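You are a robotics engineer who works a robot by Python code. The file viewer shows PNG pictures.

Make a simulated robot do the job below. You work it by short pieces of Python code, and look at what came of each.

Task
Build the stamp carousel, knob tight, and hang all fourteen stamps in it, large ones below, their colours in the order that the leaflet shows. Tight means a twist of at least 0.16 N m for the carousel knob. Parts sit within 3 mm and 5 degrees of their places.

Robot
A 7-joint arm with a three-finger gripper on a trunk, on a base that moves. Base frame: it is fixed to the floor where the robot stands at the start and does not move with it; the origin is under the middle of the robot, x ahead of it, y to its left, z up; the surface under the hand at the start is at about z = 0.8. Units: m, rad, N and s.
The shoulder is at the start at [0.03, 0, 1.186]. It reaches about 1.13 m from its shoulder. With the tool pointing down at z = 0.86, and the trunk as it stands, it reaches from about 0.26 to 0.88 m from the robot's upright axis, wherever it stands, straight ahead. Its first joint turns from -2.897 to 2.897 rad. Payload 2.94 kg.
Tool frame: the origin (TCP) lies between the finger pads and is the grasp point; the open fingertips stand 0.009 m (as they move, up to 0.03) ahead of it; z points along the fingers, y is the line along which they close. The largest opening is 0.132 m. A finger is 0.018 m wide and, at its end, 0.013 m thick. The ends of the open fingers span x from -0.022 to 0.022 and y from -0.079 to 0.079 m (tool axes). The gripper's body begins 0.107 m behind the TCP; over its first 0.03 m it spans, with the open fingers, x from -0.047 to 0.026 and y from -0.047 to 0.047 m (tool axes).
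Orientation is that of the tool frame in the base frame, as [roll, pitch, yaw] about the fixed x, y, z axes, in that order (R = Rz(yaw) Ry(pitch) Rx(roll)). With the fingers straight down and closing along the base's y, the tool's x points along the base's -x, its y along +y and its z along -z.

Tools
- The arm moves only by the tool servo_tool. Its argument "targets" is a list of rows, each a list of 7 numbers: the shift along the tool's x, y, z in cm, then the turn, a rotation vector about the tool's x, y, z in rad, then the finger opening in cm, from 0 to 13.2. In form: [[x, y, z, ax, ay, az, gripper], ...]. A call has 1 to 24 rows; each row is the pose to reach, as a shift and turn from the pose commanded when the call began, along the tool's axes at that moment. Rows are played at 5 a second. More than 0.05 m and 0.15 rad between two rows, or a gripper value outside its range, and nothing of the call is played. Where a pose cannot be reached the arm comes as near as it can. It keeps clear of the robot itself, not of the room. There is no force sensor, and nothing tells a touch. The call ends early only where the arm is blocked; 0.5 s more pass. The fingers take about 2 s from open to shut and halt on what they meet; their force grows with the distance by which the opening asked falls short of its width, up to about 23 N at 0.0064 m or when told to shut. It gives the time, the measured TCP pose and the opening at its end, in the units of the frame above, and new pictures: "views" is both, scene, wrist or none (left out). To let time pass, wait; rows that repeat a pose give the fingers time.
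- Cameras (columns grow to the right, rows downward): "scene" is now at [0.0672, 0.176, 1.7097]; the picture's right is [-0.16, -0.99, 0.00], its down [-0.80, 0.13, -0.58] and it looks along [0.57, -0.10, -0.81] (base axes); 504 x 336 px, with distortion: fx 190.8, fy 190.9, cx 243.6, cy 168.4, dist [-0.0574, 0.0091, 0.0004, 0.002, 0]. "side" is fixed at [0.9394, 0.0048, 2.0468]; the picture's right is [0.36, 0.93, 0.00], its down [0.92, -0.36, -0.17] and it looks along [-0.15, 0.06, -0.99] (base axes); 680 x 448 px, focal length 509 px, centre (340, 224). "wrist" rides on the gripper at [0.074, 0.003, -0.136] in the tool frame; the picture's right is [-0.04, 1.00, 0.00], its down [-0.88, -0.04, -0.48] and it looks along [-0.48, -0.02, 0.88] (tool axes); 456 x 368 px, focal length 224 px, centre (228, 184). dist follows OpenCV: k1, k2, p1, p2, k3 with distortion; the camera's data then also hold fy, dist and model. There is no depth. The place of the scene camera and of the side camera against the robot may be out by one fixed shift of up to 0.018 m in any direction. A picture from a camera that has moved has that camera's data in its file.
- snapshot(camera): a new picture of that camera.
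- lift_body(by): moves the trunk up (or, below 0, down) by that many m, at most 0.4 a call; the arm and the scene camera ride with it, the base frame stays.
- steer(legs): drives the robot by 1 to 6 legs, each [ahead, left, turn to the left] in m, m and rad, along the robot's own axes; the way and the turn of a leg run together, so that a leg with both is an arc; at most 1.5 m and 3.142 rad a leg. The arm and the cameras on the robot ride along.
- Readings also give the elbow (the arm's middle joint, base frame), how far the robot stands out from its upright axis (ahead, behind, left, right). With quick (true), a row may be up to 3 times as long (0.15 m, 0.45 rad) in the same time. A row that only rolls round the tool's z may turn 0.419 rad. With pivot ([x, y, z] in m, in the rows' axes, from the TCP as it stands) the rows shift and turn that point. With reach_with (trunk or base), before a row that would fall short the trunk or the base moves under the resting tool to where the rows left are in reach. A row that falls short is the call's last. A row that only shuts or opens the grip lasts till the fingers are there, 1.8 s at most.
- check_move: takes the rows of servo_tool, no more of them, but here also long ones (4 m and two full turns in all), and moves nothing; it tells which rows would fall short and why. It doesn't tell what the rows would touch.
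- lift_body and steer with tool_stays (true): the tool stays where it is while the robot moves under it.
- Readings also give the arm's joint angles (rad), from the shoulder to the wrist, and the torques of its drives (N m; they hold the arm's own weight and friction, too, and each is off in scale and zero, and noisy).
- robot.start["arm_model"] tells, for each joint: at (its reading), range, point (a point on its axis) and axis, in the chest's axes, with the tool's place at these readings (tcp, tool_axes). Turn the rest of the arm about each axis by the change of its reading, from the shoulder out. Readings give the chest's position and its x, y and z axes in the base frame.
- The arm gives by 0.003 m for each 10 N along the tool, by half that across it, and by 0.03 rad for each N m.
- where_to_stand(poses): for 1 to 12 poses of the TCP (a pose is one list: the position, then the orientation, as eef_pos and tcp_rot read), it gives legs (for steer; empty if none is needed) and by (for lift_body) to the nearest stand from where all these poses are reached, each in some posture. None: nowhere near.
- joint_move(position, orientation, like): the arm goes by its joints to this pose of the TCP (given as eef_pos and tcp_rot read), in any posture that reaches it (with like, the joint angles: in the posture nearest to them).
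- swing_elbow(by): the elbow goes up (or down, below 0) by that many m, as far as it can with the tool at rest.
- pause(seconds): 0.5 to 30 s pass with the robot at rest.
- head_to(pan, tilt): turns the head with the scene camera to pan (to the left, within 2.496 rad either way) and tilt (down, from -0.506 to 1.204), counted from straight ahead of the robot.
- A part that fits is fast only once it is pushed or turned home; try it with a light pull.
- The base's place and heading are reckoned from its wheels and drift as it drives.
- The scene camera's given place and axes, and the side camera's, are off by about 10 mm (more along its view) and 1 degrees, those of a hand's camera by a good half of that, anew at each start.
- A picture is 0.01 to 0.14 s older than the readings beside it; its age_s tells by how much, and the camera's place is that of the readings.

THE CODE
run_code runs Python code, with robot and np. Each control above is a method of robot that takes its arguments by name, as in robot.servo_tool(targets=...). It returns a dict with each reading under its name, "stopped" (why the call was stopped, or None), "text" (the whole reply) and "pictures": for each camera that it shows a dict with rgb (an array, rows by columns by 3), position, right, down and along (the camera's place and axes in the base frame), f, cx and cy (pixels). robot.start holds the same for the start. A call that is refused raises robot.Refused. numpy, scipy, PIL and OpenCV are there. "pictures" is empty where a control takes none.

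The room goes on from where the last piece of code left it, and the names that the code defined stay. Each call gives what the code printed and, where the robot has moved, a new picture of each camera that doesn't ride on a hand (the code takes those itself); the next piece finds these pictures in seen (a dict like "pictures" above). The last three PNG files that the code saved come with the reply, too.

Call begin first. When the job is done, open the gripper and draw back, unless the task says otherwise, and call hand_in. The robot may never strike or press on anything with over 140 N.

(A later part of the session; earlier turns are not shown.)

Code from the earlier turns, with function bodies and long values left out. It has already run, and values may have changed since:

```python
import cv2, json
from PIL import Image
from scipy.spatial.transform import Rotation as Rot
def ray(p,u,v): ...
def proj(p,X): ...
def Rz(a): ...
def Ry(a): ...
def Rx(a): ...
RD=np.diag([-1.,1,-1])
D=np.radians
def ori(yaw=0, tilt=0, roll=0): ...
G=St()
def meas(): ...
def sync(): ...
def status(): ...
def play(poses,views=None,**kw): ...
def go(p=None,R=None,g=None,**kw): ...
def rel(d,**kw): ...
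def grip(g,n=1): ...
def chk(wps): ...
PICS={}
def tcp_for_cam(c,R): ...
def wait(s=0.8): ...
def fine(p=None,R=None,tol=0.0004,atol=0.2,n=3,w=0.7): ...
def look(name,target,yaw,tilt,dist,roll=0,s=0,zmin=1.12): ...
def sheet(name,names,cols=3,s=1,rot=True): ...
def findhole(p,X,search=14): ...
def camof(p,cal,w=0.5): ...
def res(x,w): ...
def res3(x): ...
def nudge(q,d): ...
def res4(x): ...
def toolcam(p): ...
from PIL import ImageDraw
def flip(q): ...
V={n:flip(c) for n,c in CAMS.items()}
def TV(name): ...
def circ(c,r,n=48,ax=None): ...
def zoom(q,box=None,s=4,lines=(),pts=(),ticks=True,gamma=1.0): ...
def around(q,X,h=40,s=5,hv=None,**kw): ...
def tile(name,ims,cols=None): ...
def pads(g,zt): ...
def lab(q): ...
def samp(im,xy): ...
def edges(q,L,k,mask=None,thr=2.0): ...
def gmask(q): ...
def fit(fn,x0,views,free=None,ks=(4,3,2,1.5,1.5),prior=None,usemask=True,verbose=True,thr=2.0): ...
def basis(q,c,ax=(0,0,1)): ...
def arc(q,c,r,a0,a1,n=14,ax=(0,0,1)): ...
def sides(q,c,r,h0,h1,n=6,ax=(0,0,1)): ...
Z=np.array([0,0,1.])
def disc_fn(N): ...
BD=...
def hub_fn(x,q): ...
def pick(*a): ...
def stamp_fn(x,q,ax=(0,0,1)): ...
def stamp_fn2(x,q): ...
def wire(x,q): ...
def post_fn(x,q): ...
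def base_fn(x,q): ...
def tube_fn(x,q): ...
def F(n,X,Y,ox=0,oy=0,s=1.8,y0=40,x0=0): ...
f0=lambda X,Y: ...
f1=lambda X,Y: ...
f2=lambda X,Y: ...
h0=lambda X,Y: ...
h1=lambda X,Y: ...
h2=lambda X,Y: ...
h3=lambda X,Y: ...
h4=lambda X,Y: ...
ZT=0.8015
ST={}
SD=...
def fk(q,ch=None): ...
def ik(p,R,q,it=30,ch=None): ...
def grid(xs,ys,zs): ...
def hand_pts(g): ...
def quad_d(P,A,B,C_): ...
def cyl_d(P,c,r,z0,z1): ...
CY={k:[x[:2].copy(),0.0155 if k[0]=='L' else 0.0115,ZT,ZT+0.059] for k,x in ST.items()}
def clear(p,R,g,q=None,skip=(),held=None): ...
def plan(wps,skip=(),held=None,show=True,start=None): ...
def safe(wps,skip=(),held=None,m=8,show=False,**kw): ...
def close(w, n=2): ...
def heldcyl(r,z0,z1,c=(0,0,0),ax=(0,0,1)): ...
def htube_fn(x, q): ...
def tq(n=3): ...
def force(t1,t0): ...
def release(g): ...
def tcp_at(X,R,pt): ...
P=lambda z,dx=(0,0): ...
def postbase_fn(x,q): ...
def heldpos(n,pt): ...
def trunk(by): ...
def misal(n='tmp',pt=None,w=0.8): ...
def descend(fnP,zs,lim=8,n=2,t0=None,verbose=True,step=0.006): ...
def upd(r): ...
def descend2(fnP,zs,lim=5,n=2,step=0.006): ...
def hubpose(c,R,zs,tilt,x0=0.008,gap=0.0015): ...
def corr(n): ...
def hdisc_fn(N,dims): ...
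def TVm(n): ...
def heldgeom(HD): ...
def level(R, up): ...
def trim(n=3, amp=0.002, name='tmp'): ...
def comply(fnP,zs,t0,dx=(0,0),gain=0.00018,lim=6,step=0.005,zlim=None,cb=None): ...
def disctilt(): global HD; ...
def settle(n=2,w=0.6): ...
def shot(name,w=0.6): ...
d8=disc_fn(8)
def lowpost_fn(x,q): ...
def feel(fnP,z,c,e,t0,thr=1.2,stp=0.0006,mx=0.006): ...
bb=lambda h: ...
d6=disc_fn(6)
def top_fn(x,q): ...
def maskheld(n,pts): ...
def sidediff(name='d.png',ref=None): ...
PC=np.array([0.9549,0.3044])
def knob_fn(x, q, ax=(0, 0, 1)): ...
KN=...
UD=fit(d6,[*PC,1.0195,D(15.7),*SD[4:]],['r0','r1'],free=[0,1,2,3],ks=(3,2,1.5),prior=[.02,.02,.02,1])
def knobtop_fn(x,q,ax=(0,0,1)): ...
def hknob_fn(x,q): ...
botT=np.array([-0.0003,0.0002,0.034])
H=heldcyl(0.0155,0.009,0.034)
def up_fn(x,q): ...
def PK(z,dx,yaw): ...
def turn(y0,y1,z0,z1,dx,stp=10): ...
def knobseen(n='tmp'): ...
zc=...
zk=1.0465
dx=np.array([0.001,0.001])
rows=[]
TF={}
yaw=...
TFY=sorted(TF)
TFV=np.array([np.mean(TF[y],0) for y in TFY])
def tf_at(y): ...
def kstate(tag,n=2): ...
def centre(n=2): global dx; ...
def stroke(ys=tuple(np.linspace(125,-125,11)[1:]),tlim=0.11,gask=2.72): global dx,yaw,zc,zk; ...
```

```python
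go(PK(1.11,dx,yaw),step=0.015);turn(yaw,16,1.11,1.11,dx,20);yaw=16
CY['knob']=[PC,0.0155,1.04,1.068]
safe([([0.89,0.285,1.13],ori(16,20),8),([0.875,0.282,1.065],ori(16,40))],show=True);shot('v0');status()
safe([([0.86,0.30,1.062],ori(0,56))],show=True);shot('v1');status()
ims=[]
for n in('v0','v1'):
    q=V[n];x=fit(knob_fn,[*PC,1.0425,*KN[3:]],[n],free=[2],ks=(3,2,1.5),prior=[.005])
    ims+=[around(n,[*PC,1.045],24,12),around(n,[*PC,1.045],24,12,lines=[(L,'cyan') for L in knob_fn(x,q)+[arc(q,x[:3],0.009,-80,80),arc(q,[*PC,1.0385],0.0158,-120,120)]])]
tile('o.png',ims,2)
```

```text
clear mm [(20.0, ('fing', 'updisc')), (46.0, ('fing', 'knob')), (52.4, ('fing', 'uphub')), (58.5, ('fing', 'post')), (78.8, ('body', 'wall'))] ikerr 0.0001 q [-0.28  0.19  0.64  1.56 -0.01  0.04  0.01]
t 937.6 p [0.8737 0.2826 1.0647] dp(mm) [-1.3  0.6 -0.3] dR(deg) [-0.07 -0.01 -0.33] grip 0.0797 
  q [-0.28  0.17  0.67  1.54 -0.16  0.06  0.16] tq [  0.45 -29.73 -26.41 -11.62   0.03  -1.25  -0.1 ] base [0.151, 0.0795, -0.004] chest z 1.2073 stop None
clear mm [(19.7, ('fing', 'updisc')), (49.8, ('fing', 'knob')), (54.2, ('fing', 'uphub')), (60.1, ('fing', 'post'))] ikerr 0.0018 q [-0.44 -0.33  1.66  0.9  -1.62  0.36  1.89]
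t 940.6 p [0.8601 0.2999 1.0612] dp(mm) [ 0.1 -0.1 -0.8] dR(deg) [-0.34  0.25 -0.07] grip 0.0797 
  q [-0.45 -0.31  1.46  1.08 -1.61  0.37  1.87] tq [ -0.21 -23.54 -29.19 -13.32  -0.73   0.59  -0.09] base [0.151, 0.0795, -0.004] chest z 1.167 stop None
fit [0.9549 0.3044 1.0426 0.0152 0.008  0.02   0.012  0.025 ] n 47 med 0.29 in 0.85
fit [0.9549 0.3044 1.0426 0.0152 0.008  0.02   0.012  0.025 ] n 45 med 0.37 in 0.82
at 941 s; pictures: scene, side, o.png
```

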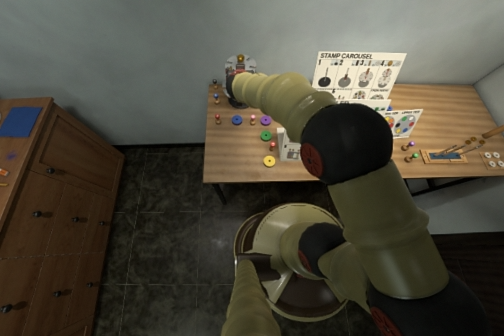

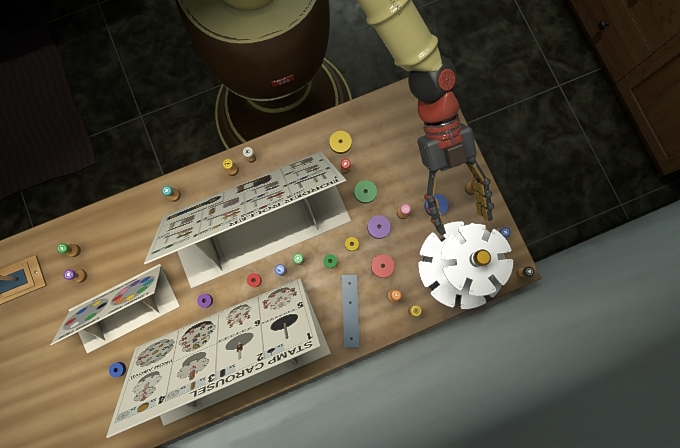

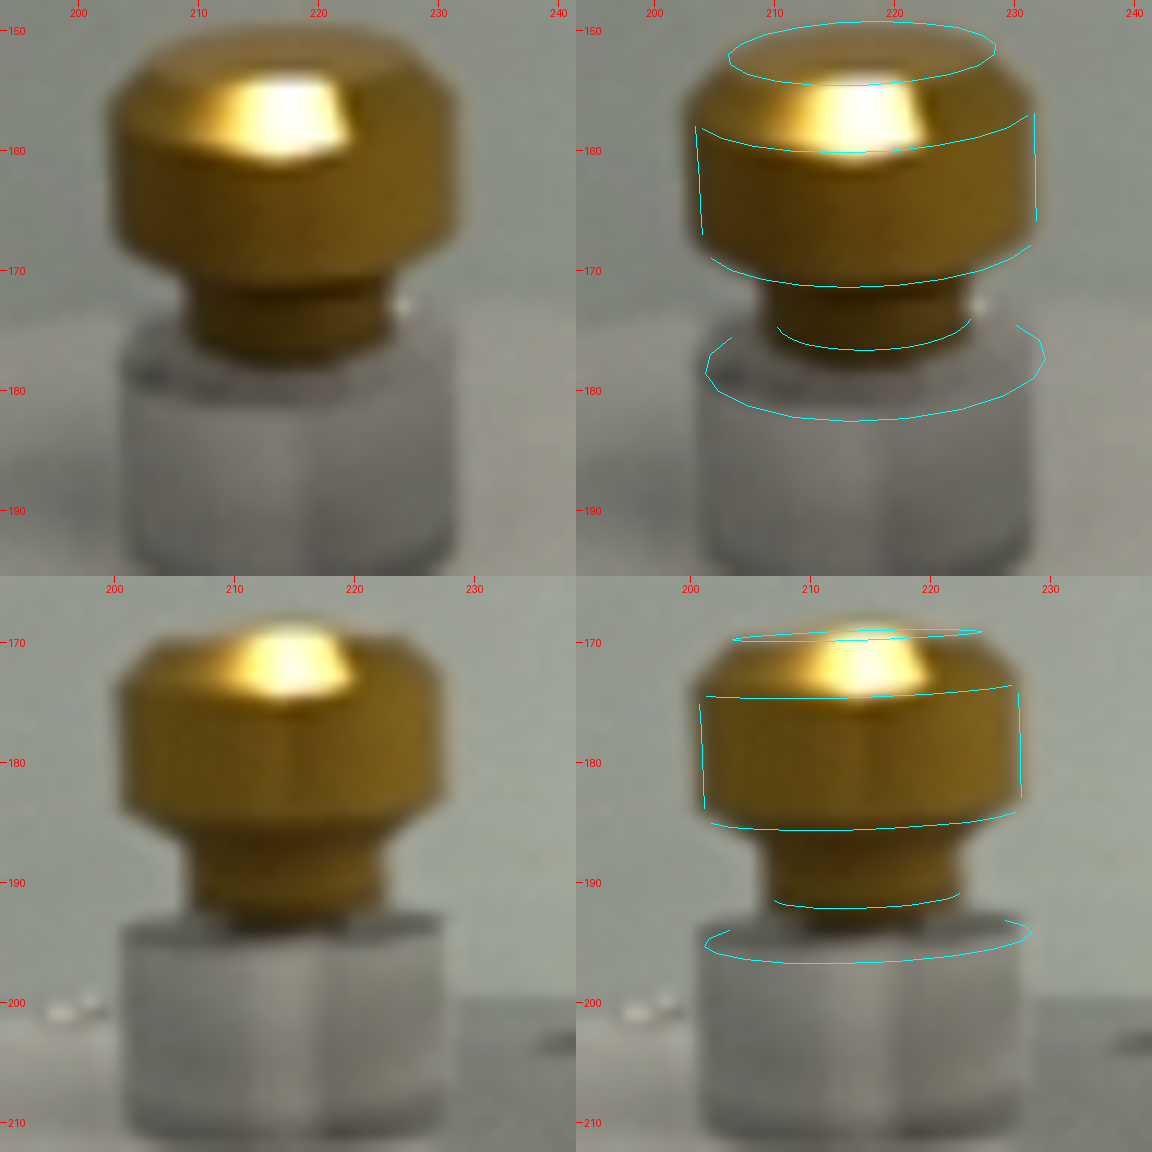

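```python
safe([([0.85,0.29,1.10],ori(5,35)),([0.87,0.28,1.14],ori(16,10)),(PK(1.11,dx,16),ori(16,0),4.4)],show=True);status()
turn(16,110,1.11,1.11,dx,20);yaw=110;trim(2);dx=np.zeros(2)
zk=1.0425
safe([(PK(zk,dx,yaw),None)],skip=['knob','post','uphub'],step=0.015,show=True);print(centre(3));status()
t7a=tq(8);print('free',t7a)
print(close(3.05));grip(0,2);print('gripped',tq(6),G.last['grip_width'])
zc=zk-0.0008;go(PK(zc,dx,yaw))
for i in range(14):
    r_=turn(yaw,yaw-2,zc,zc,dx);yaw-=2;a=r_['joint torques'][6];b=[wait(0.5)['joint torques'][6] for _ in range(4)]
    lag=np.degrees(Rot.from_matrix(meas()[1]@G.R.T).as_rotvec()[2])
    print(yaw,round(a-t7a[6],2),(np.array(b)-t7a[6]).round(2),'lag',round(lag,2))
    if np.mean(b)-t7a[6]>0.33: break
```

```text
clear mm [(29.7, ('fing', 'updisc')), (46.6, ('fing', 'knob')), (53.3, ('j6', 'wall')), (57.3, ('fore', 'wall')), (58.4, ('body', 'wall'))] ikerr 0.0002 q [-0.28  1.03 -0.13  0.72  0.    1.52  0.  ]
t 944.0 p [0.955  0.3059 1.143 ] dp(mm) [ 0.5  0.4 -1. ] dR(deg) [-0.37  0.13 -0.09] grip 0.0441 
  q [-0.28  0.9   0.05  0.68 -0.    1.5   0.  ] tq [  0.1  -44.25 -28.27 -13.25  -0.04   0.08  -0.09] base [0.151, 0.0795, -0.004] chest z 1.1724 stop None
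trim [-0.8 -1.4  0.7] sd [0.4 0.3 0.6] [-7.4  3.1 -5.6]
clear mm [(25.1, ('fing', 'updisc')), (31.9, ('fing', 'light')), (52.6, ('j6', 'wall')), (56.7, ('fore', 'wall')), (60.3, ('cam', 'wall'))] ikerr 0.0002 q [-0.28  0.91  0.12  0.74  0.    1.37 -1.64]
(array([0.5, 0.5]), np.float64(16.2))
t 957.7 p [0.9536 0.3047 1.0756] dp(mm) [-0.5  0.6 -0.9] dR(deg) [-0.04 -0.23  0.1 ] grip 0.0441 
  q [-0.28  0.88  0.14  0.78  0.    1.34 -1.64] tq [  0.14 -43.24 -28.85 -13.48  -0.13   0.27  -0.11] base [0.151, 0.0795, -0.004] chest z 1.1724 stop None
free [  0.1075 -43.91   -28.7313 -13.2263  -0.11     0.1638  -0.1537]
0.0311
gripped [  0.7633 -44.2067 -28.3683 -12.2383  -0.355    1.4817  -0.2267] 0.0311
108 0.12 [0.16 0.24 0.19 0.15] lag 0.55
106 0.2 [0.25 0.25 0.16 0.22] lag 0.49
104 0.16 [0.26 0.14 0.21 0.15] lag 0.37
102 0.14 [0.2  0.22 0.19 0.22] lag 0.77
100 0.16 [0.25 0.18 0.22 0.23] lag 0.24
98 0.17 [0.25 0.2  0.21 0.26] lag 0.35
96 0.21 [0.25 0.24 0.22 0.25] lag 0.81
94 0.26 [0.35 0.36 0.36 0.38] lag 0.69
at 989 s; pictures: scene, side
```

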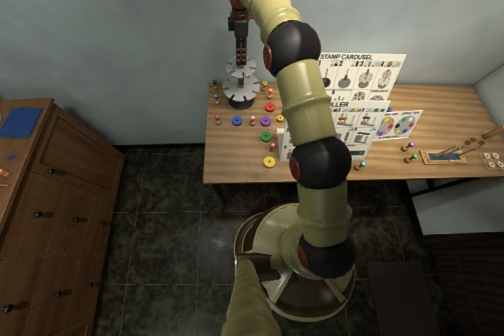

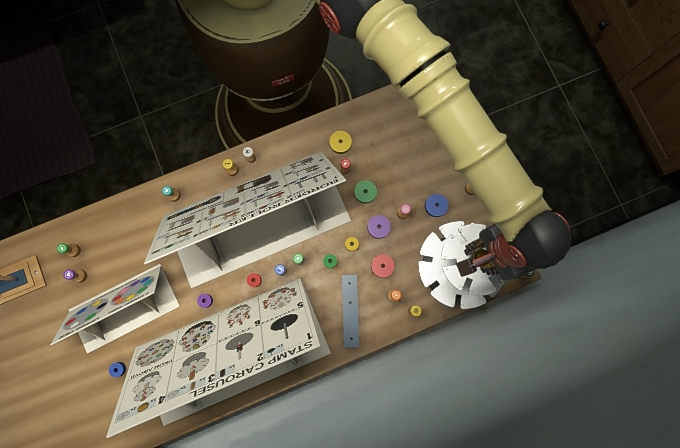

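```python
for i in range(3):
    t=tq(3);f=force(t,t7a);print('F',f.round(1),'t7',round(t[6]-t7a[6],2))
    if np.linalg.norm(f[:2])<1.5: break
    dx=dx+np.clip(f[:2]*0.00013,-0.0007,0.0007);go(PK(zc,dx,yaw))
for i in range(8):
    r_=turn(yaw,yaw-2.5,zc,zc,dx);yaw-=2.5;t=tq(5)
    lag=np.degrees(Rot.from_matrix(meas()[1]@G.R.T).as_rotvec()[2])
    print(yaw,'twist',round(t[6]-t7a[6],2),'F',force(t,t7a).round(1),'lag',round(lag,2))
    if t[6]-t7a[6]>0.40: break
release(4.4);t=tq(5);print('after release',round(t[6]-t7a[6],2))
shot('tmp');maskheld('tmp',H);x=fit(d6,UD,['tmp'],free=[0,1,3],ks=(4,3,2,1.5),prior=[.02,.02,1]);print(np.degrees(x[3]))
```

```text
F [-1.9 -2.2  0.7] t7 0.32
F [ 0.7 -1.7  0.3] t7 0.27
F [ 0.8 -1.7 -0.2] t7 0.29
91.5 twist 0.17 F [ 0.8 -2.1 -0.2] lag 0.55
89.0 twist 0.15 F [-2.9  1.9 -0.7] lag 0.42
86.5 twist 0.34 F [-3.5  0.9 -0.3] lag 1.02
84.0 twist 0.3 F [-3.   0.1 -0.4] lag 0.77
81.5 twist 0.08 F [-3.2  1.9 -0.2] lag 0.52
79.0 twist 0.19 F [-3.3  1.4 -0.4] lag 0.5
76.5 twist 0.21 F [-3.6  1.1 -0.4] lag 0.71
74.0 twist 0.22 F [ 0.1 -1.9  0. ] lag 0.35
after release 0.01
fit [0.9544 0.3058 1.0209 0.2787 0.0725 0.042  0.006 ] n 53 med 0.34 in 0.68
15.970423522452112
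at 1025 s; pictures: scene, side
```

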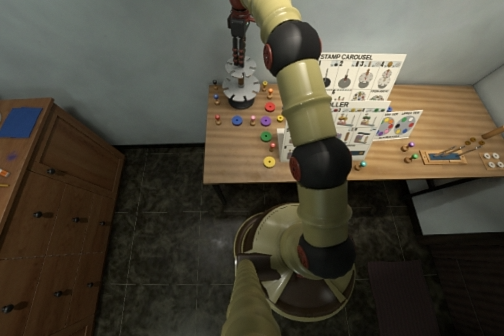

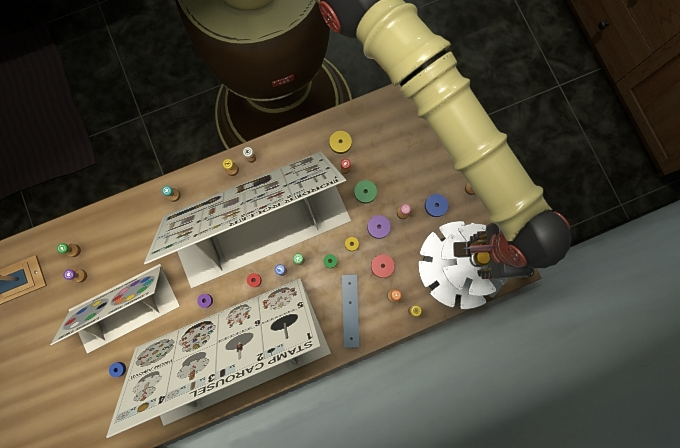

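```python
go(PK(1.11,dx,yaw),step=0.015);turn(yaw,16,1.11,1.11,dx,20);yaw=16
safe([([0.80,0.30,1.15],ori(16,15))],show=True)
# rectify the leaflet panel
src=np.float32([(863,537),(1153,515),(1144,862),(868,882)])/4+[40,100]-0.375
img=np.ascontiguousarray(PICS['a2']['rgb'][::-1,::-1])
M=cv2.getPerspectiveTransform(np.float32(src),np.float32([(0,0),(800,0),(800,1060),(0,1060)]))
w=cv2.warpPerspective(img,M,(800,1060),flags=cv2.INTER_CUBIC);im=Image.fromarray(w[160:1000]);d=ImageDraw.Draw(im)
for u in range(0,800,50): d.line([(u,0),(u,10)],fill='red');d.text((u,12),str(u),fill='red')
im.save('o.png')
q=TV('l3');Rm=Ry(D(27.67))@Rx(D(-0.38))@RD;c0=np.array([0.0114,0,0.0372]);n_=Rm@Z
for uv in[(193,337.5),(193,330),(205,337.5),(205,330),(232,335.5),(244,328.5),(207,340),(203.5,355)]:
    o,dd=ray(q,*uv);t=((c0+n_*0.001-o)@n_)/(dd@n_);print(uv,(Rm.T@(o+t*dd-c0)*1e3).round(1))
```

```text
clear mm [(47.6, ('fing', 'knob')), (63.0, ('fing', 'post')), (74.5, ('j6', 'wall')), (75.9, ('body', 'wall')), (78.6, ('fing', 'uphub'))] ikerr 0.0 q [-0.35  0.18  0.39  1.46 -0.02  0.84  0.08]
(193, 337.5) [-91.2  13.2   1. ]
(193, 330) [-87.7  13.5   1. ]
(205, 337.5) [-91.5   7.1   1. ]
(205, 330) [-88.    7.3   1. ]
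(232, 335.5) [-91.1  -6.6   1. ]
(244, 328.5) [-88.2 -13.    1. ]
(207, 340) [-92.6   6.1   1. ]
(203.5, 355) [-98.9   7.5   1. ]
at 1030 s; pictures: scene, side, o.png
```

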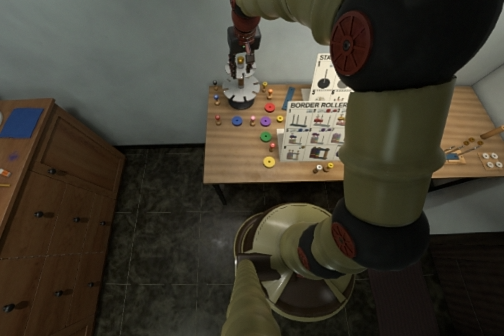

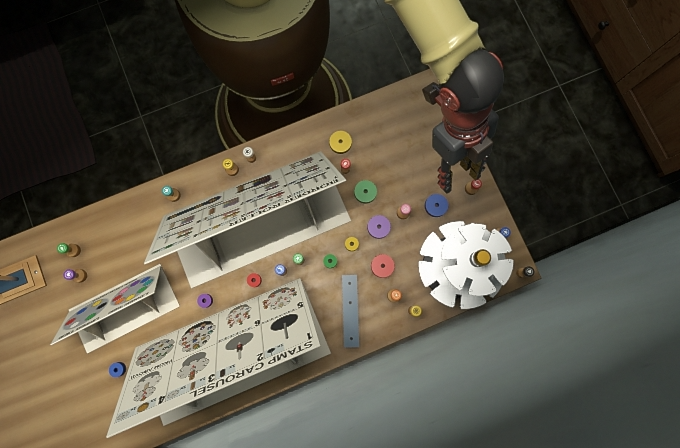

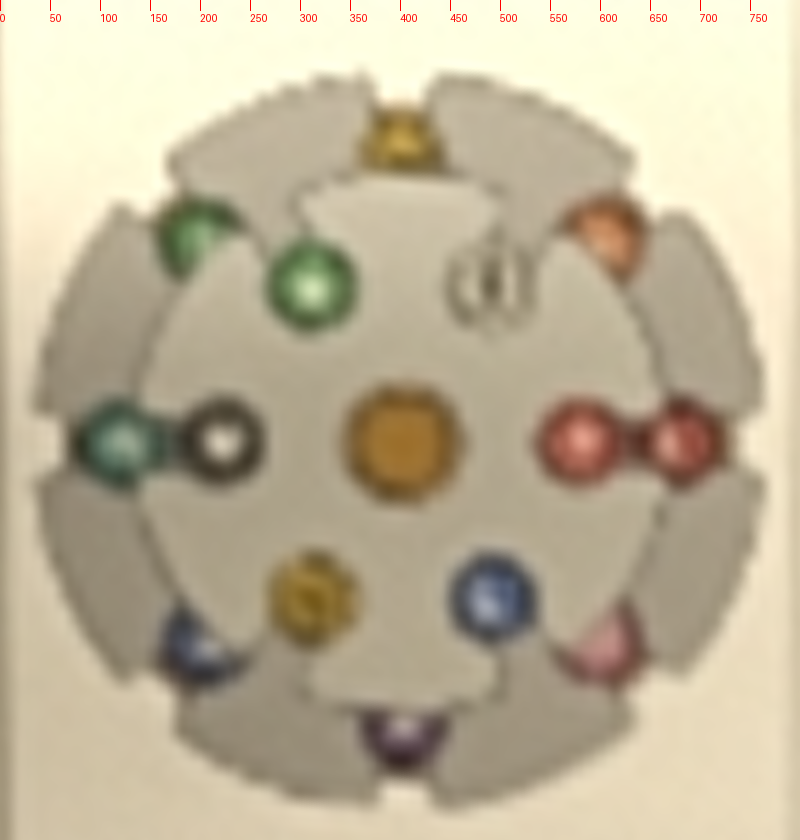

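```python
HH=0.0432
def sdims(k): return [0.0153 if k[0]=='L' else 0.0113,0.015,0.02,0.005,HH,0.0115,0.058]
def gripT(tilt,x0=0.0075,c=0.0022):
    if tilt==0: return np.array([0,0.0003,0.029+c])
    h=c+(0.022-x0)*np.sin(D(tilt));return np.array([x0,0,0.029])+h*np.array([np.sin(D(tilt)),0,np.cos(D(tilt))])
def st_fn(x,q,ax=(0,0,1)):
    c=np.array(x[:3]);rb,hb,hc,rn,hh,rh,Ht=x[3:10];A=np.array(ax,float)
    e1,e2,a_,L=basis(q,c,ax);ca=np.degrees(np.arccos(min(rh/L,1)))
    return [arc(q,c,rb,-70,70,10,ax),*sides(q,c,rb,0.002,hb-0.002,4,ax),arc(q,c+A*(Ht-0.0006),rh-0.0006,110,250,14,ax),*sides(q,c,rh,hh+0.003,Ht-0.003,5,ax),arc(q,c+A*(hh+0.0003),rh-0.0002,-70,70,12,ax)]
def hst_fn(k):
    def fn(x,q):
        ax=Ry(x[3])@Rx(x[4])@-Z;return st_fn([*(np.array(x[:3])-ax*HH),*sdims(k)],q,ax)
    return fn
def heldstamp(k,hb,up):
    return np.vstack([heldcyl(sdims(k)[0],-HH,-HH+0.016,hb,up),heldcyl(0.0115,0,0.015,hb,up)])
def bestyaw(k,tilt,yaws):
    out=[]
    for y in yaws:
        R=ori(y,tilt);pg=tcp_at([*ST[k][:2],ZT+HH],R,gripT(tilt))
        q,e=ik(pg,R,ik(pg+Z*0.15,ori(y*0.5,0),np.array([-np.arctan2(pg[1]-0.08,pg[0]-0.177),0.4,0.4,1.5,0,0.8,0]),60)[0],60)
        c=min([clear(pg+Z*h,R,3.8,q if h==0 else None,skip=[k,'table'])[0] for h in(0,0.03,0.06,0.1,0.15)]);out.append((y,round(c[0]*1e3),c[1:],round(e,3),q[4:].round(1)))
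    for o in out: print(k,o)
def pickstamp(k,yaw,tilt,via=(),m=7):
    R=ori(yaw,tilt);hb=gripT(tilt);x=np.array([*ST[k][:2],ZT,*sdims(k)])
    pg=lambda:tcp_at([*x[:2],ZT+HH],R,hb)
    safe([*via,(pg()+Z*0.09,R,3.8),(pg()+Z*0.04,R)],show=True,m=m)
    shot('pk0');x=fit(st_fn,x,['pk0'],free=[0,1],ks=(4,3,2,1.5),verbose=False);q0=fit.q
    go(pg()+corr('pk0')+Z*0.017,step=0.012)
    shot('pk1');x=fit(st_fn,x,['pk1'],free=[0,1],ks=(3,2,1.5),verbose=False);q1=fit.q
    print(k,'at',x[:2],'moved mm',((x[:2]-ST[k][:2])*1e3).round(1),q0,q1,'corr',(corr('pk1')*1e3).round(1))
    if np.linalg.norm(x[:2]-ST[k][:2])>0.005 or q1[1]<0.55: raise RuntimeError('stamp fit')
    go(pg()+corr('pk1'),step=0.006);shot('pk2')
    x=fit(st_fn,x,['pk2'],free=[0,1],ks=(3,2,1.5),verbose=False);tp,tR=V['pk2']['tcp2'];h0=tR.T@(np.array([*x[:2],ZT+HH])-tp);e=h0-hb
    print('in tool err mm',(e*1e3).round(1))
    if abs(e[0])>0.001 or abs(e[1])>0.0008 or abs((tR@e)[2])>0.0009:
        rel(tR@e*0.85);shot('pk2');x=fit(st_fn,x,['pk2'],free=[0,1],ks=(3,2,1.5),verbose=False);tp,tR=V['pk2']['tcp2'];h0=tR.T@(np.array([*x[:2],ZT+HH])-tp);print('  again',((h0-hb)*1e3).round(1))
    play([(G.p,G.R,2.7),(G.p,G.R,2.2),(G.p,G.R,1.75),(G.p,G.R,1.75)]);wait(0.5)
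    rel([0,0,0.02],step=0.005);shot('pk3');del CY[k]
    G.k=k;G.tilt=tilt;G.hs=np.array([h0[0],0,h0[2],D(tilt),0]);inhand('pk3')
def inhand(n):
    fn=hst_fn(G.k);h=fit(fn,G.hs,[TV(n)],usemask=False,ks=(3,2,1.5),prior=[.0007,.001,.0004,.03,.03],verbose=False)
    print('in hand',(h[:3]*1e3).round(1),np.degrees(h[3:]).round(1),fit.q,'gw',G.last['grip_width']);G.h=h
    G.hb=h[:3].copy();G.up=Ry(h[3])@Rx(h[4])@-Z;G.H=heldstamp(G.k,G.hb,G.up)
def showpick():
    tile('o.png',[zoom('pk1',(165,150,275,290),4,lines=[(L,'cyan') for L in st_fn([*ST[G.k][:2],ZT,*sdims(G.k)],V['pk1'])]),zoom('pk2',(165,140,275,280),4),zoom(TV('pk3'),(165,140,275,280),4,lines=[(L,'cyan') for L in hst_fn(G.k)(G.h,TV('pk3'))])])
bestyaw('Lred',18,[-30,0,30,60])
pickstamp('Lred',0,18);showpick();status()
```

```text
Lred (-30, 52, ('fing', 'ringblue'), np.float64(0.0), array([-0.5,  0.6,  1.5]))
Lred (0, 51, ('fing', 'ringblue'), np.float64(0.0), array([-0.4,  0.4,  0.9]))
Lred (30, 53, ('fing', 'ringblue'), np.float64(0.0), array([ 0. ,  0.3, -0. ]))
Lred (60, 64, ('fing', 'ringblue'), np.float64(0.0), array([ 0.4,  0.4, -1. ]))
clear mm [(27.3, ('fing', 'Lred')), (70.5, ('fing', 'updisc')), (73.1, ('fing', 'lowdisc')), (82.9, ('fing', 'ringblue')), (85.1, ('fing', 'table'))] ikerr 0.0002 q [-0.57  0.48  0.56  1.36 -0.36  0.5   0.87]
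Lred at [0.7908 0.4224] moved mm [0.4 0.3] (53, np.float64(0.9433962264150944)) (51, np.float64(0.9019607843137255)) corr [-0.8 -1.4 -0.7]
in tool err mm [ 0.  -0.6 -0.5]
in hand [ 9.3 -0.2 34.9] [18.6  1.6] (51, np.float64(0.8431372549019608)) gw 0.024
t 1043.7 p [0.7891 0.4224 0.9018] dp(mm) [0.9 1.4 1.2] dR(deg) [ 0.3  -0.28  0.19] grip 0.024 
  q [-0.57  0.48  0.59  1.36 -0.38  0.46  0.9 ] tq [ -0.04 -35.35 -25.84 -10.64  -0.39  -0.4   -0.19] base [0.151, 0.0795, -0.004] chest z 1.1775 stop None
at 1044 s; pictures: scene, side, o.png
```

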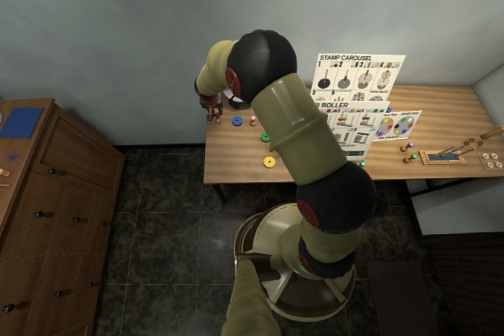

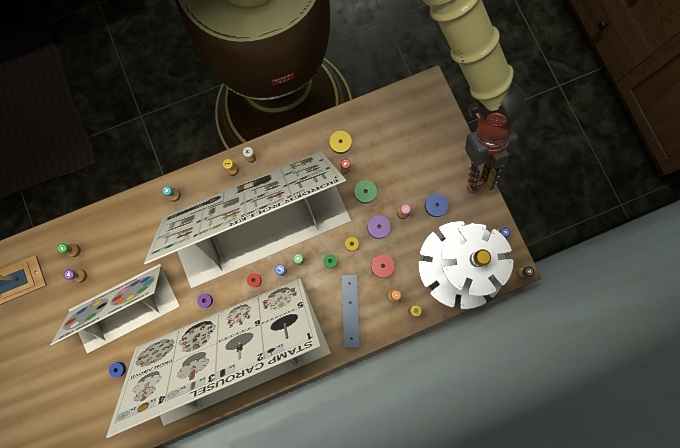

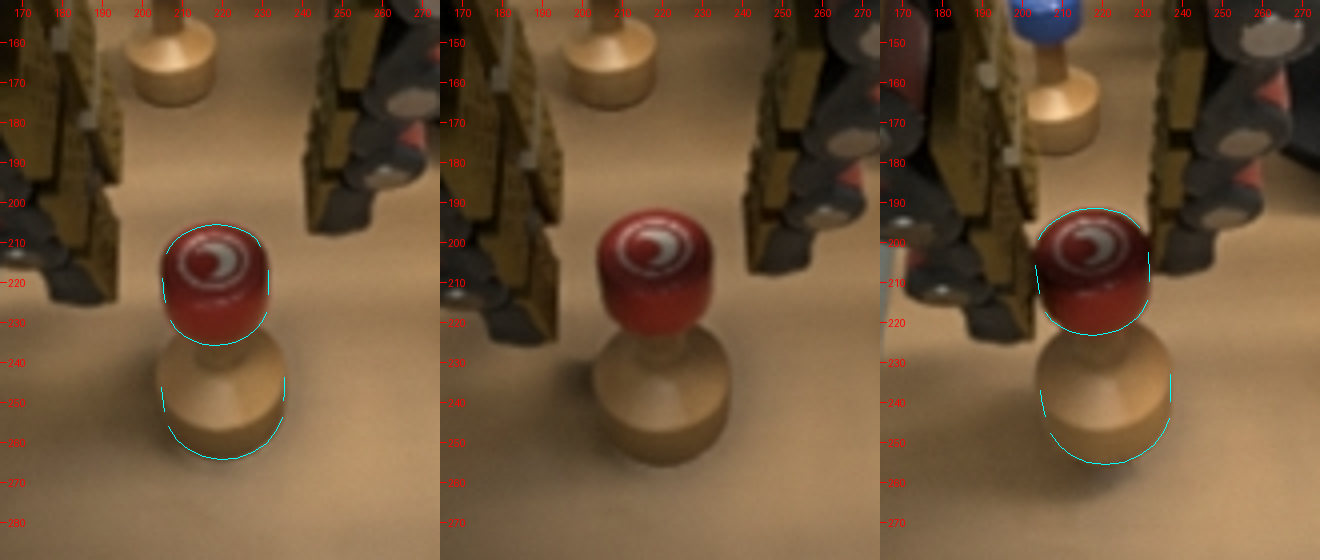

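```python
TIER={'L':dict(N=8,R=0.0985,r=0.0746,x=np.array([*PC,0.8958,D(15.7),*BD[4:]]),fn=d8,hung={}),
      'S':dict(N=6,R=0.0725,r=0.0484,x=np.array([*PC,1.0203,D(16.3),*SD[4:]]),fn=d6,hung={})}
def E(a): return np.array([np.cos(a),np.sin(a),0.])
def hungpos(t):
    T_=TIER[t];return {k:np.array(T_['x'][:3])+T_['r']*E(T_['x'][3]+i*2*np.pi/T_['N']) for k,i in T_['hung'].items()}
def refresh():
    for t in 'LS':
        for k,p in hungpos(t).items(): CY['h'+k]=[p[:2],0.012,p[2]-0.044,p[2]+0.015]
def hull(m,q,P):
    P=P[(P-q['position'])@q['along']>0.02]
    if len(P)>2: cv2.fillConvexPoly(m,cv2.convexHull(np.clip(proj(q,P),-2000,2000).round().astype(np.int32)),1)
def cylpts(c,r,z0,z1): return np.vstack([circ([c[0],c[1],z],r,16) for z in(z0,z1)])
def tiermask(n,t,held=True):
    q=V[n];q.pop('mask',None);m=gmask(q).astype(np.uint8).copy()
    if held and G.H is not None:
        k=len(G.H)//2;hull(m,TV(n),G.H[k:]);hull(m,TV(n),G.H[:k]) if 0 else None
    if t=='L':
        hull(m,q,cylpts(PC,0.0165,0.896,1.016));hull(m,q,cylpts(PC,0.074,1.015,1.022))
    else: hull(m,q,cylpts(PC,0.0165,1.02,1.068))
    for tt in ('LS' if t=='L' else 'S'):
        for k,p in hungpos(tt).items(): hull(m,q,cylpts(p,0.0135,p[2]-(0.044 if tt!=t else 0.001),p[2]+0.016))
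    q['mask']=cv2.dilate(m,np.ones((3,3),np.uint8))>0
def fittier(n,t,held=True,wide=False):
    T_=TIER[t];tiermask(n,t,held);best=None
    for da in ((0,) if not wide else (0,-0.05,0.05,-0.1,0.1)):
        x0=T_['x'].copy();x0[3]+=da
        x=fit(T_['fn'],x0,[n],free=[0,1,2,3],ks=(4,3,2,1.5),prior=[.002,.002,.0006,1],verbose=False)
        sc_=fit.q[0]*fit.q[1]
        if best is None or sc_>best[0]: best=(sc_,x,fit.q)
    T_['x'][3]=best[1][3];return best[1],best[2]
def slotnear(t,deg):
    T_=TIER[t];st=2*np.pi/T_['N'];return int(np.round((D(deg)-T_['x'][3])/st))%T_['N']
def slotang(t,i,x=None):
    T_=TIER[t];return ((T_['x'] if x is None else x)[3]+i*2*np.pi/T_['N'])%(2*np.pi)
def RS(a): # hand orientation for a slot at heading a
    R=ori(np.degrees(a)-180,G.tilt)
    return level(R,G.up) if G.lev else R
def SP_(x,a,r,h,lat=0,off=0):
    R=RS(a);return tcp_at(np.array(x[:3])+r*E(a)+lat*E(a+np.pi/2)+Z*h,R,G.hb)+off,R
def slotview(n,t,i,r,h):
    # returns the offset to add to picture-frame poses, the fit, and the error of the held neck (radial, side, up)
    shot(n);x,qq=fittier(n,t,wide=(n=='sl0'));a=slotang(t,i,x);tp,tR=V[n]['tcp2']
    nk=tp+tR@(G.hb-0.010*G.up);hb=tp+tR@G.hb
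    e=np.array([(nk-x[:3])@E(a)-r,(nk-x[:3])@E(a+np.pi/2),hb[2]-x[2]-h])
    print(n,'disc',((x[:3]-[*PC,TIER[t]['x'][2]])*1e3).round(1),'slot deg',np.degrees(a).round(1),'q',qq[0],round(qq[1],2),'err mm',(e*1e3).round(1))
    return x,a,e,qq
def approach(i,via=(),m=7):
    t=G.k[0];T_=TIER[t];a=slotang(t,i);G.lev=True;r0=T_['R']+0.024;G.i=i
    p,R=SP_(T_['x'],a,r0,0.008)
    safe([*via,(p+E(a)*0.02+Z*0.04,R),(p,R)],held=G.H,show=True,m=m,step=0.035,astep=0.11)
    x,a,e,qq=slotview('sl0',t,i,r0,0.008);inhand('sl0')
    r1=T_['R']+0.010
    p,R=SP_(x,a,r1,0.008,off=corr('sl0'));go(p,R,step=0.006,astep=0.03)
    for it in range(4):
        x,a,e,qq=slotview('sl1',t,i,r1,0.008)
        if qq[0]<25 or qq[1]<0.6 or np.abs(e).max()>0.005: raise RuntimeError('slot fit')
        if abs(e[1])<0.0005 and abs(e[2])<0.0012: break
        rel(-0.8*(e[1]*E(a+np.pi/2)+e[2]*Z))
    G.a=a;G.x=x;G.e=e;G.r=r1+e[0]
def showslot(n,t,box=(90,90,350,330),s=3):
    q=V[n];L=[]
    for c in TIER[t]['fn'](G.x,q):
        uv=proj(q,c).round().astype(int).clip(0,[455,367])
        if not q['mask'][uv[:,1],uv[:,0]].all(): L.append((c,'cyan'))
    return zoom(q,box,s,lines=L)
i=slotnear('L',196)
approach(i,via=[(G.p+Z*0.04,None)])
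tile('o.png',[showslot('sl1','L'),zoom('sl1',(175,150,265,270),6)])
```

```text
clear mm [(13.6, ('held', 'lowdisc')), (18.5, ('fing', 'lowdisc')), (25.2, ('held', 'Lpink')), (48.2, ('held', 'ringblue')), (51.5, ('fing', 'updisc'))] ikerr 0.0002 q [-0.26  0.4   0.55  1.48  0.09  0.39 -0.08]
sl0 disc [ 1.2 -0.2  0.6] slot deg 194.9 q 30 1.0 err mm [-1.3  1.8 -1.4]
in hand [ 9.4  0.  34.8] [19.4  1.3] (53, np.float64(0.6981132075471698)) gw 0.024
sl1 disc [1.8 0.5 0. ] slot deg 194.8 q 29 0.9 err mm [0.7 0.  0.4]
at 1050 s; pictures: scene, side, o.png
```

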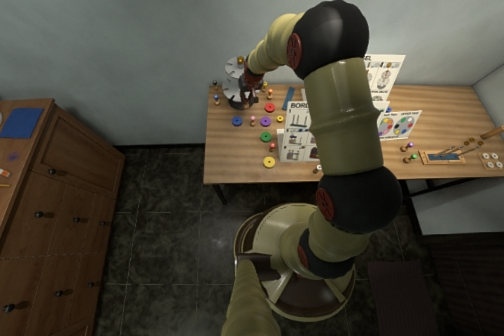

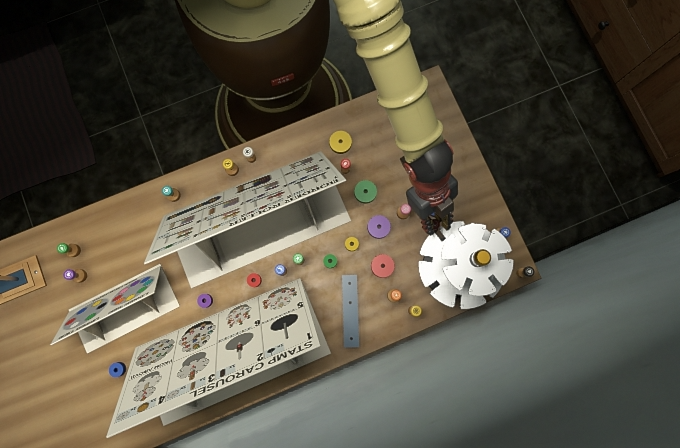

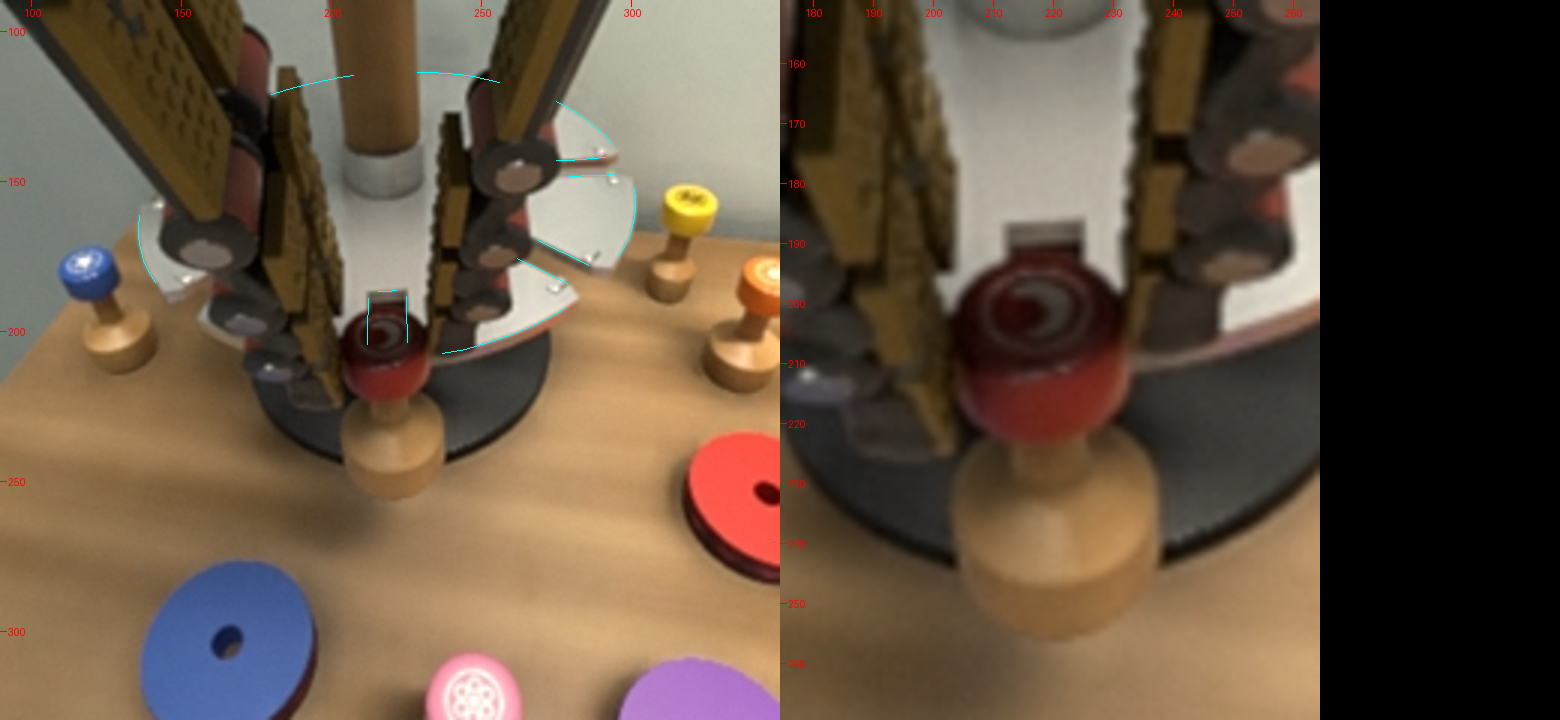

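```python
def slide():
    t=G.k[0];T_=TIER[t];t0=tq(2);G.t0=t0
    d=G.r-(T_['r']+0.0005)
    plan([(G.p-E(G.a)*d,None)],skip=['lowdisc'] if t=='L' else ['updisc'])
    rel(-E(G.a)*0.016,step=0.003);f=force(tq(1),t0)
    if np.linalg.norm(f)>2.5: raise RuntimeError('force at mouth %s'%f)
    rel(-E(G.a)*(d-0.016),step=0.003);f2=force(tq(2),t0);print('F mouth',f.round(1),'F end',f2.round(1))
    G.c=np.array(G.x[:3])+corr('sl1');G.r=T_['r']+0.0005
    shot('sl2');inhand('sl2')
def orbit(deg,stp=3.0):
    n=max(1,int(np.ceil(abs(deg)/stp)));p0,R0=G.p.copy(),G.R.copy();c=G.c.copy();poses=[]
    for j in range(1,n+1):
        s_=j/n;s_=s_ if n<5 else 0.5*s_+0.5*(0.5-0.5*np.cos(np.pi*s_))
        Rr=Rz(D(deg)*s_);poses.append((c+Rr@(p0-c),Rr@R0,G.g))
    play(poses);G.a+=D(deg)
slide()
orbit(5,1.2);print(force(tq(2),G.t0))
TIER['L']['x'][3]+=D(4);x,a,e,qq=slotview('sl3','L',G.i,G.r,0.008);inhand('sl3');G.x=x
tile('o.png',[zoom('sl2',(175,150,265,270),6),showslot('sl3','L')])
```

```text
clear mm [(6.9, ('fing', 'updisc')), (32.7, ('body', 'updisc')), (33.3, ('fing', 'lowhub')), (34.1, ('fing', 'light'))] ikerr 0.0001 q [-0.28  0.5   0.51  1.36  0.04  0.44 -0.01]
F mouth [ 0.3  0.2 -0.8] F end [ 0.8  0.4 -2.2]
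in hand [ 9.6  0.  34.9] [19.2  0.9] (45, np.float64(0.8888888888888888)) gw 0.024
[ 0.6443  0.5598 -1.9963]
sl3 disc [ 0.8  0.  -0.4] slot deg 198.2 q 70 0.97 err mm [0.1 1.1 0.4]
in hand [ 9.7  0.  34.9] [19.1  1.4] (49, np.float64(0.8979591836734694)) gw 0.024
at 1060 s; pictures: scene, side, o.png
```

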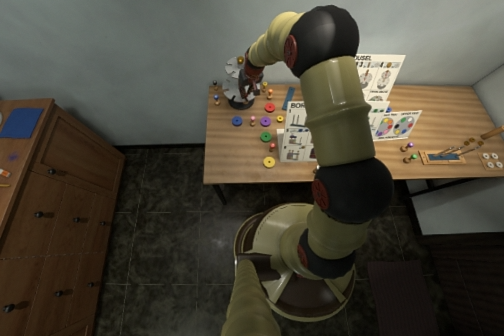

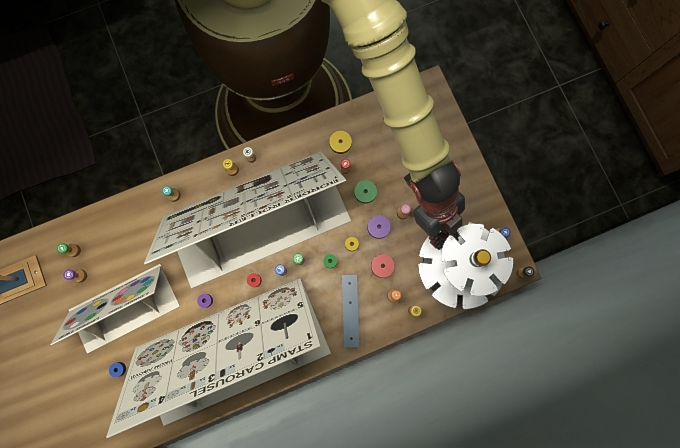

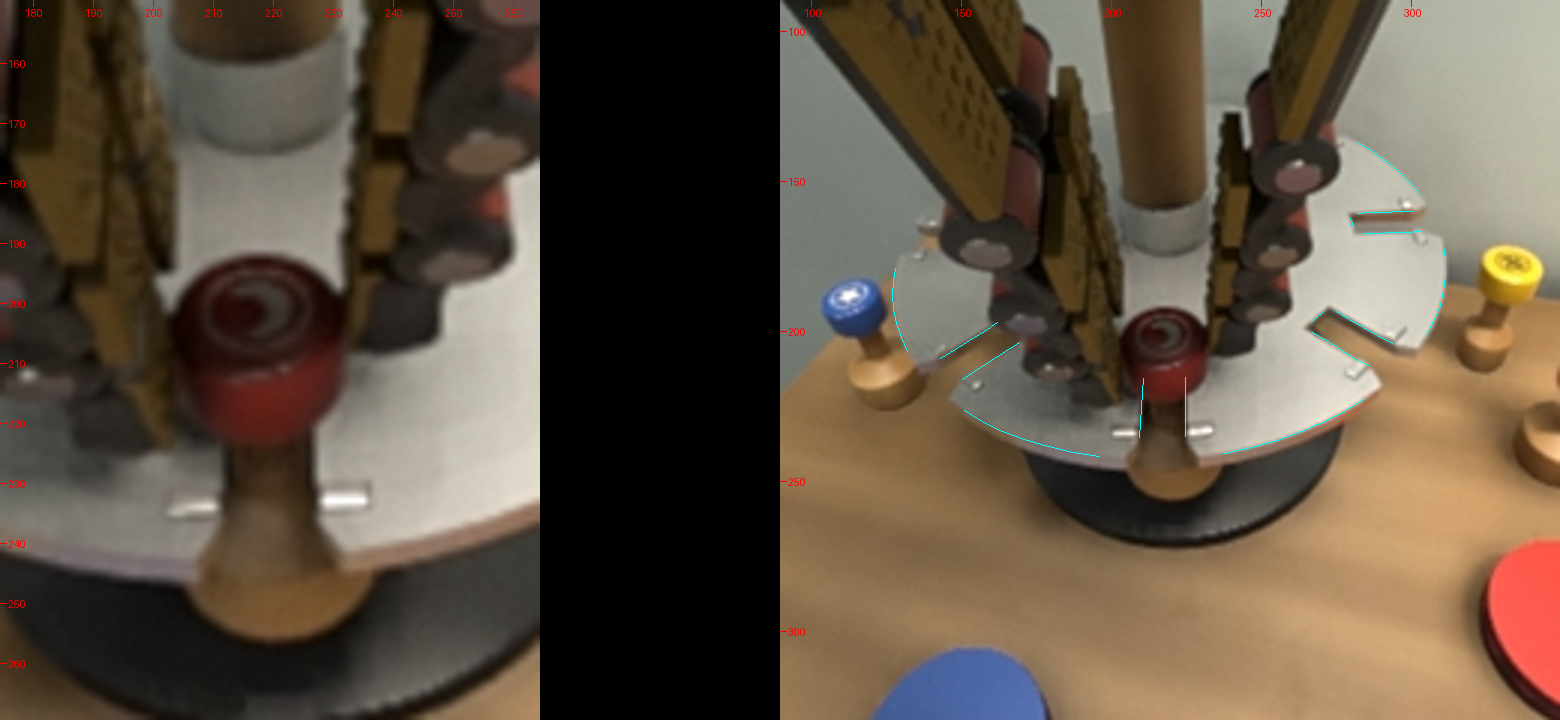

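```python
def setdown(to_deg):
    t=G.k[0];T_=TIER[t];a0=slotang(t,G.i);d=to_deg-np.degrees(G.a)
    if abs(d)>0.5:
        orbit(d);T_['x'][3]+=G.a-np.sign(d)*0.0013/T_['r']-a0;refresh()
    h=0.008
    for it,h1 in enumerate((0.004,0.0008)):
        x,a,e,qq=slotview('sl3',t,G.i,T_['r'],h)
        if it==0: inhand('sl3')
        if qq[0]<25 or qq[1]<0.6 or np.abs(e).max()>0.004: raise RuntimeError('slot fit')
        rel(-0.8*(e[0]*E(a)+e[1]*E(a+np.pi/2))+Z*(h1-h-e[2]*0.8),step=0.002);h=h1
    x,a,e,qq=slotview('sl4',t,G.i,T_['r'],h);G.x=x;G.a=a
    if e[2]>0.0009: rel(-Z*e[2]*0.8)
    settle(1,0.5);release(G.open)
    T_['hung'][G.k]=G.i;G.H=None;refresh()
    rel(Z*0.012+E(a)*0.004,step=0.004);rel(Z*0.012+E(a)*0.025,step=0.01)
    return check(G.k,'ck')
def check(k,n,new=True):
    t=k[0];T_=TIER[t]
    if new: shot(n)
    x,qq=fittier(n,t,held=False);i=T_['hung'][k];a=slotang(t,i,x);c=np.array(x[:3])+T_['r']*E(a)
    q=dict(V[n]);q.pop('mask',None);q['mask']=gmask(q)
    fn=lambda y,q_:st_fn(y,q_)[3:]
    y=fit(fn,[*c[:2],c[2]-HH,*sdims(k)],[q],free=[0,1],ks=(3,2,1.5),verbose=False);d=np.array([*(y[:2]-x[:2]),0])
    print(k,'hangs at r',round(d@E(a)*1e3,1),'side',round(d@E(a+np.pi/2)*1e3,1),'slot deg',np.degrees(a).round(1),fit.q,qq);G.x=x;G.y=y;refresh()
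    return y
def showend():
    t=G.k[0];tile('o.png',[zoom('pk3',(175,150,265,280),3.6,ticks=False),zoom('sl4',(175,150,265,280),3.6,ticks=False),zoom('ck',(100,100,340,290),2.5,ticks=False,lines=[(L,'cyan') for L in st_fn(G.y,V['ck'])[3:]])])
G.open=3.5
setdown(223);showend();status()
```

```text
sl3 disc [ 0.4  1.2 -0.4] slot deg 222.4 q 71 0.99 err mm [0.4 1.3 0.3]
in hand [ 9.5 -0.  34.8] [19.3  1.4] (49, np.float64(0.8571428571428571)) gw 0.024
sl3 disc [1.1 0.5 0.5] slot deg 222.4 q 68 0.94 err mm [-0.3  0.4 -0.3]
sl4 disc [0.7 0.6 0. ] slot deg 222.5 q 68 0.96 err mm [-1.  -0.2  0.2]
Lred hangs at r 73.9 side -0.3 slot deg 222.4 (36, np.float64(0.9444444444444444)) (32, np.float64(0.875))
t 1074.0 p [0.8772 0.2324 0.9562] dp(mm) [ 1.3  0.4 -1.7] dR(deg) [ 0.16  0.   -0.  ] grip 0.0345 
  q [-0.13  0.44  0.55  1.33  0.4   0.58 -0.93] tq [  0.16 -35.51 -26.63 -11.49   0.41  -0.29  -0.16] base [0.151, 0.0795, -0.004] chest z 1.1777 stop None
at 1074 s; pictures: scene, side, o.png
```

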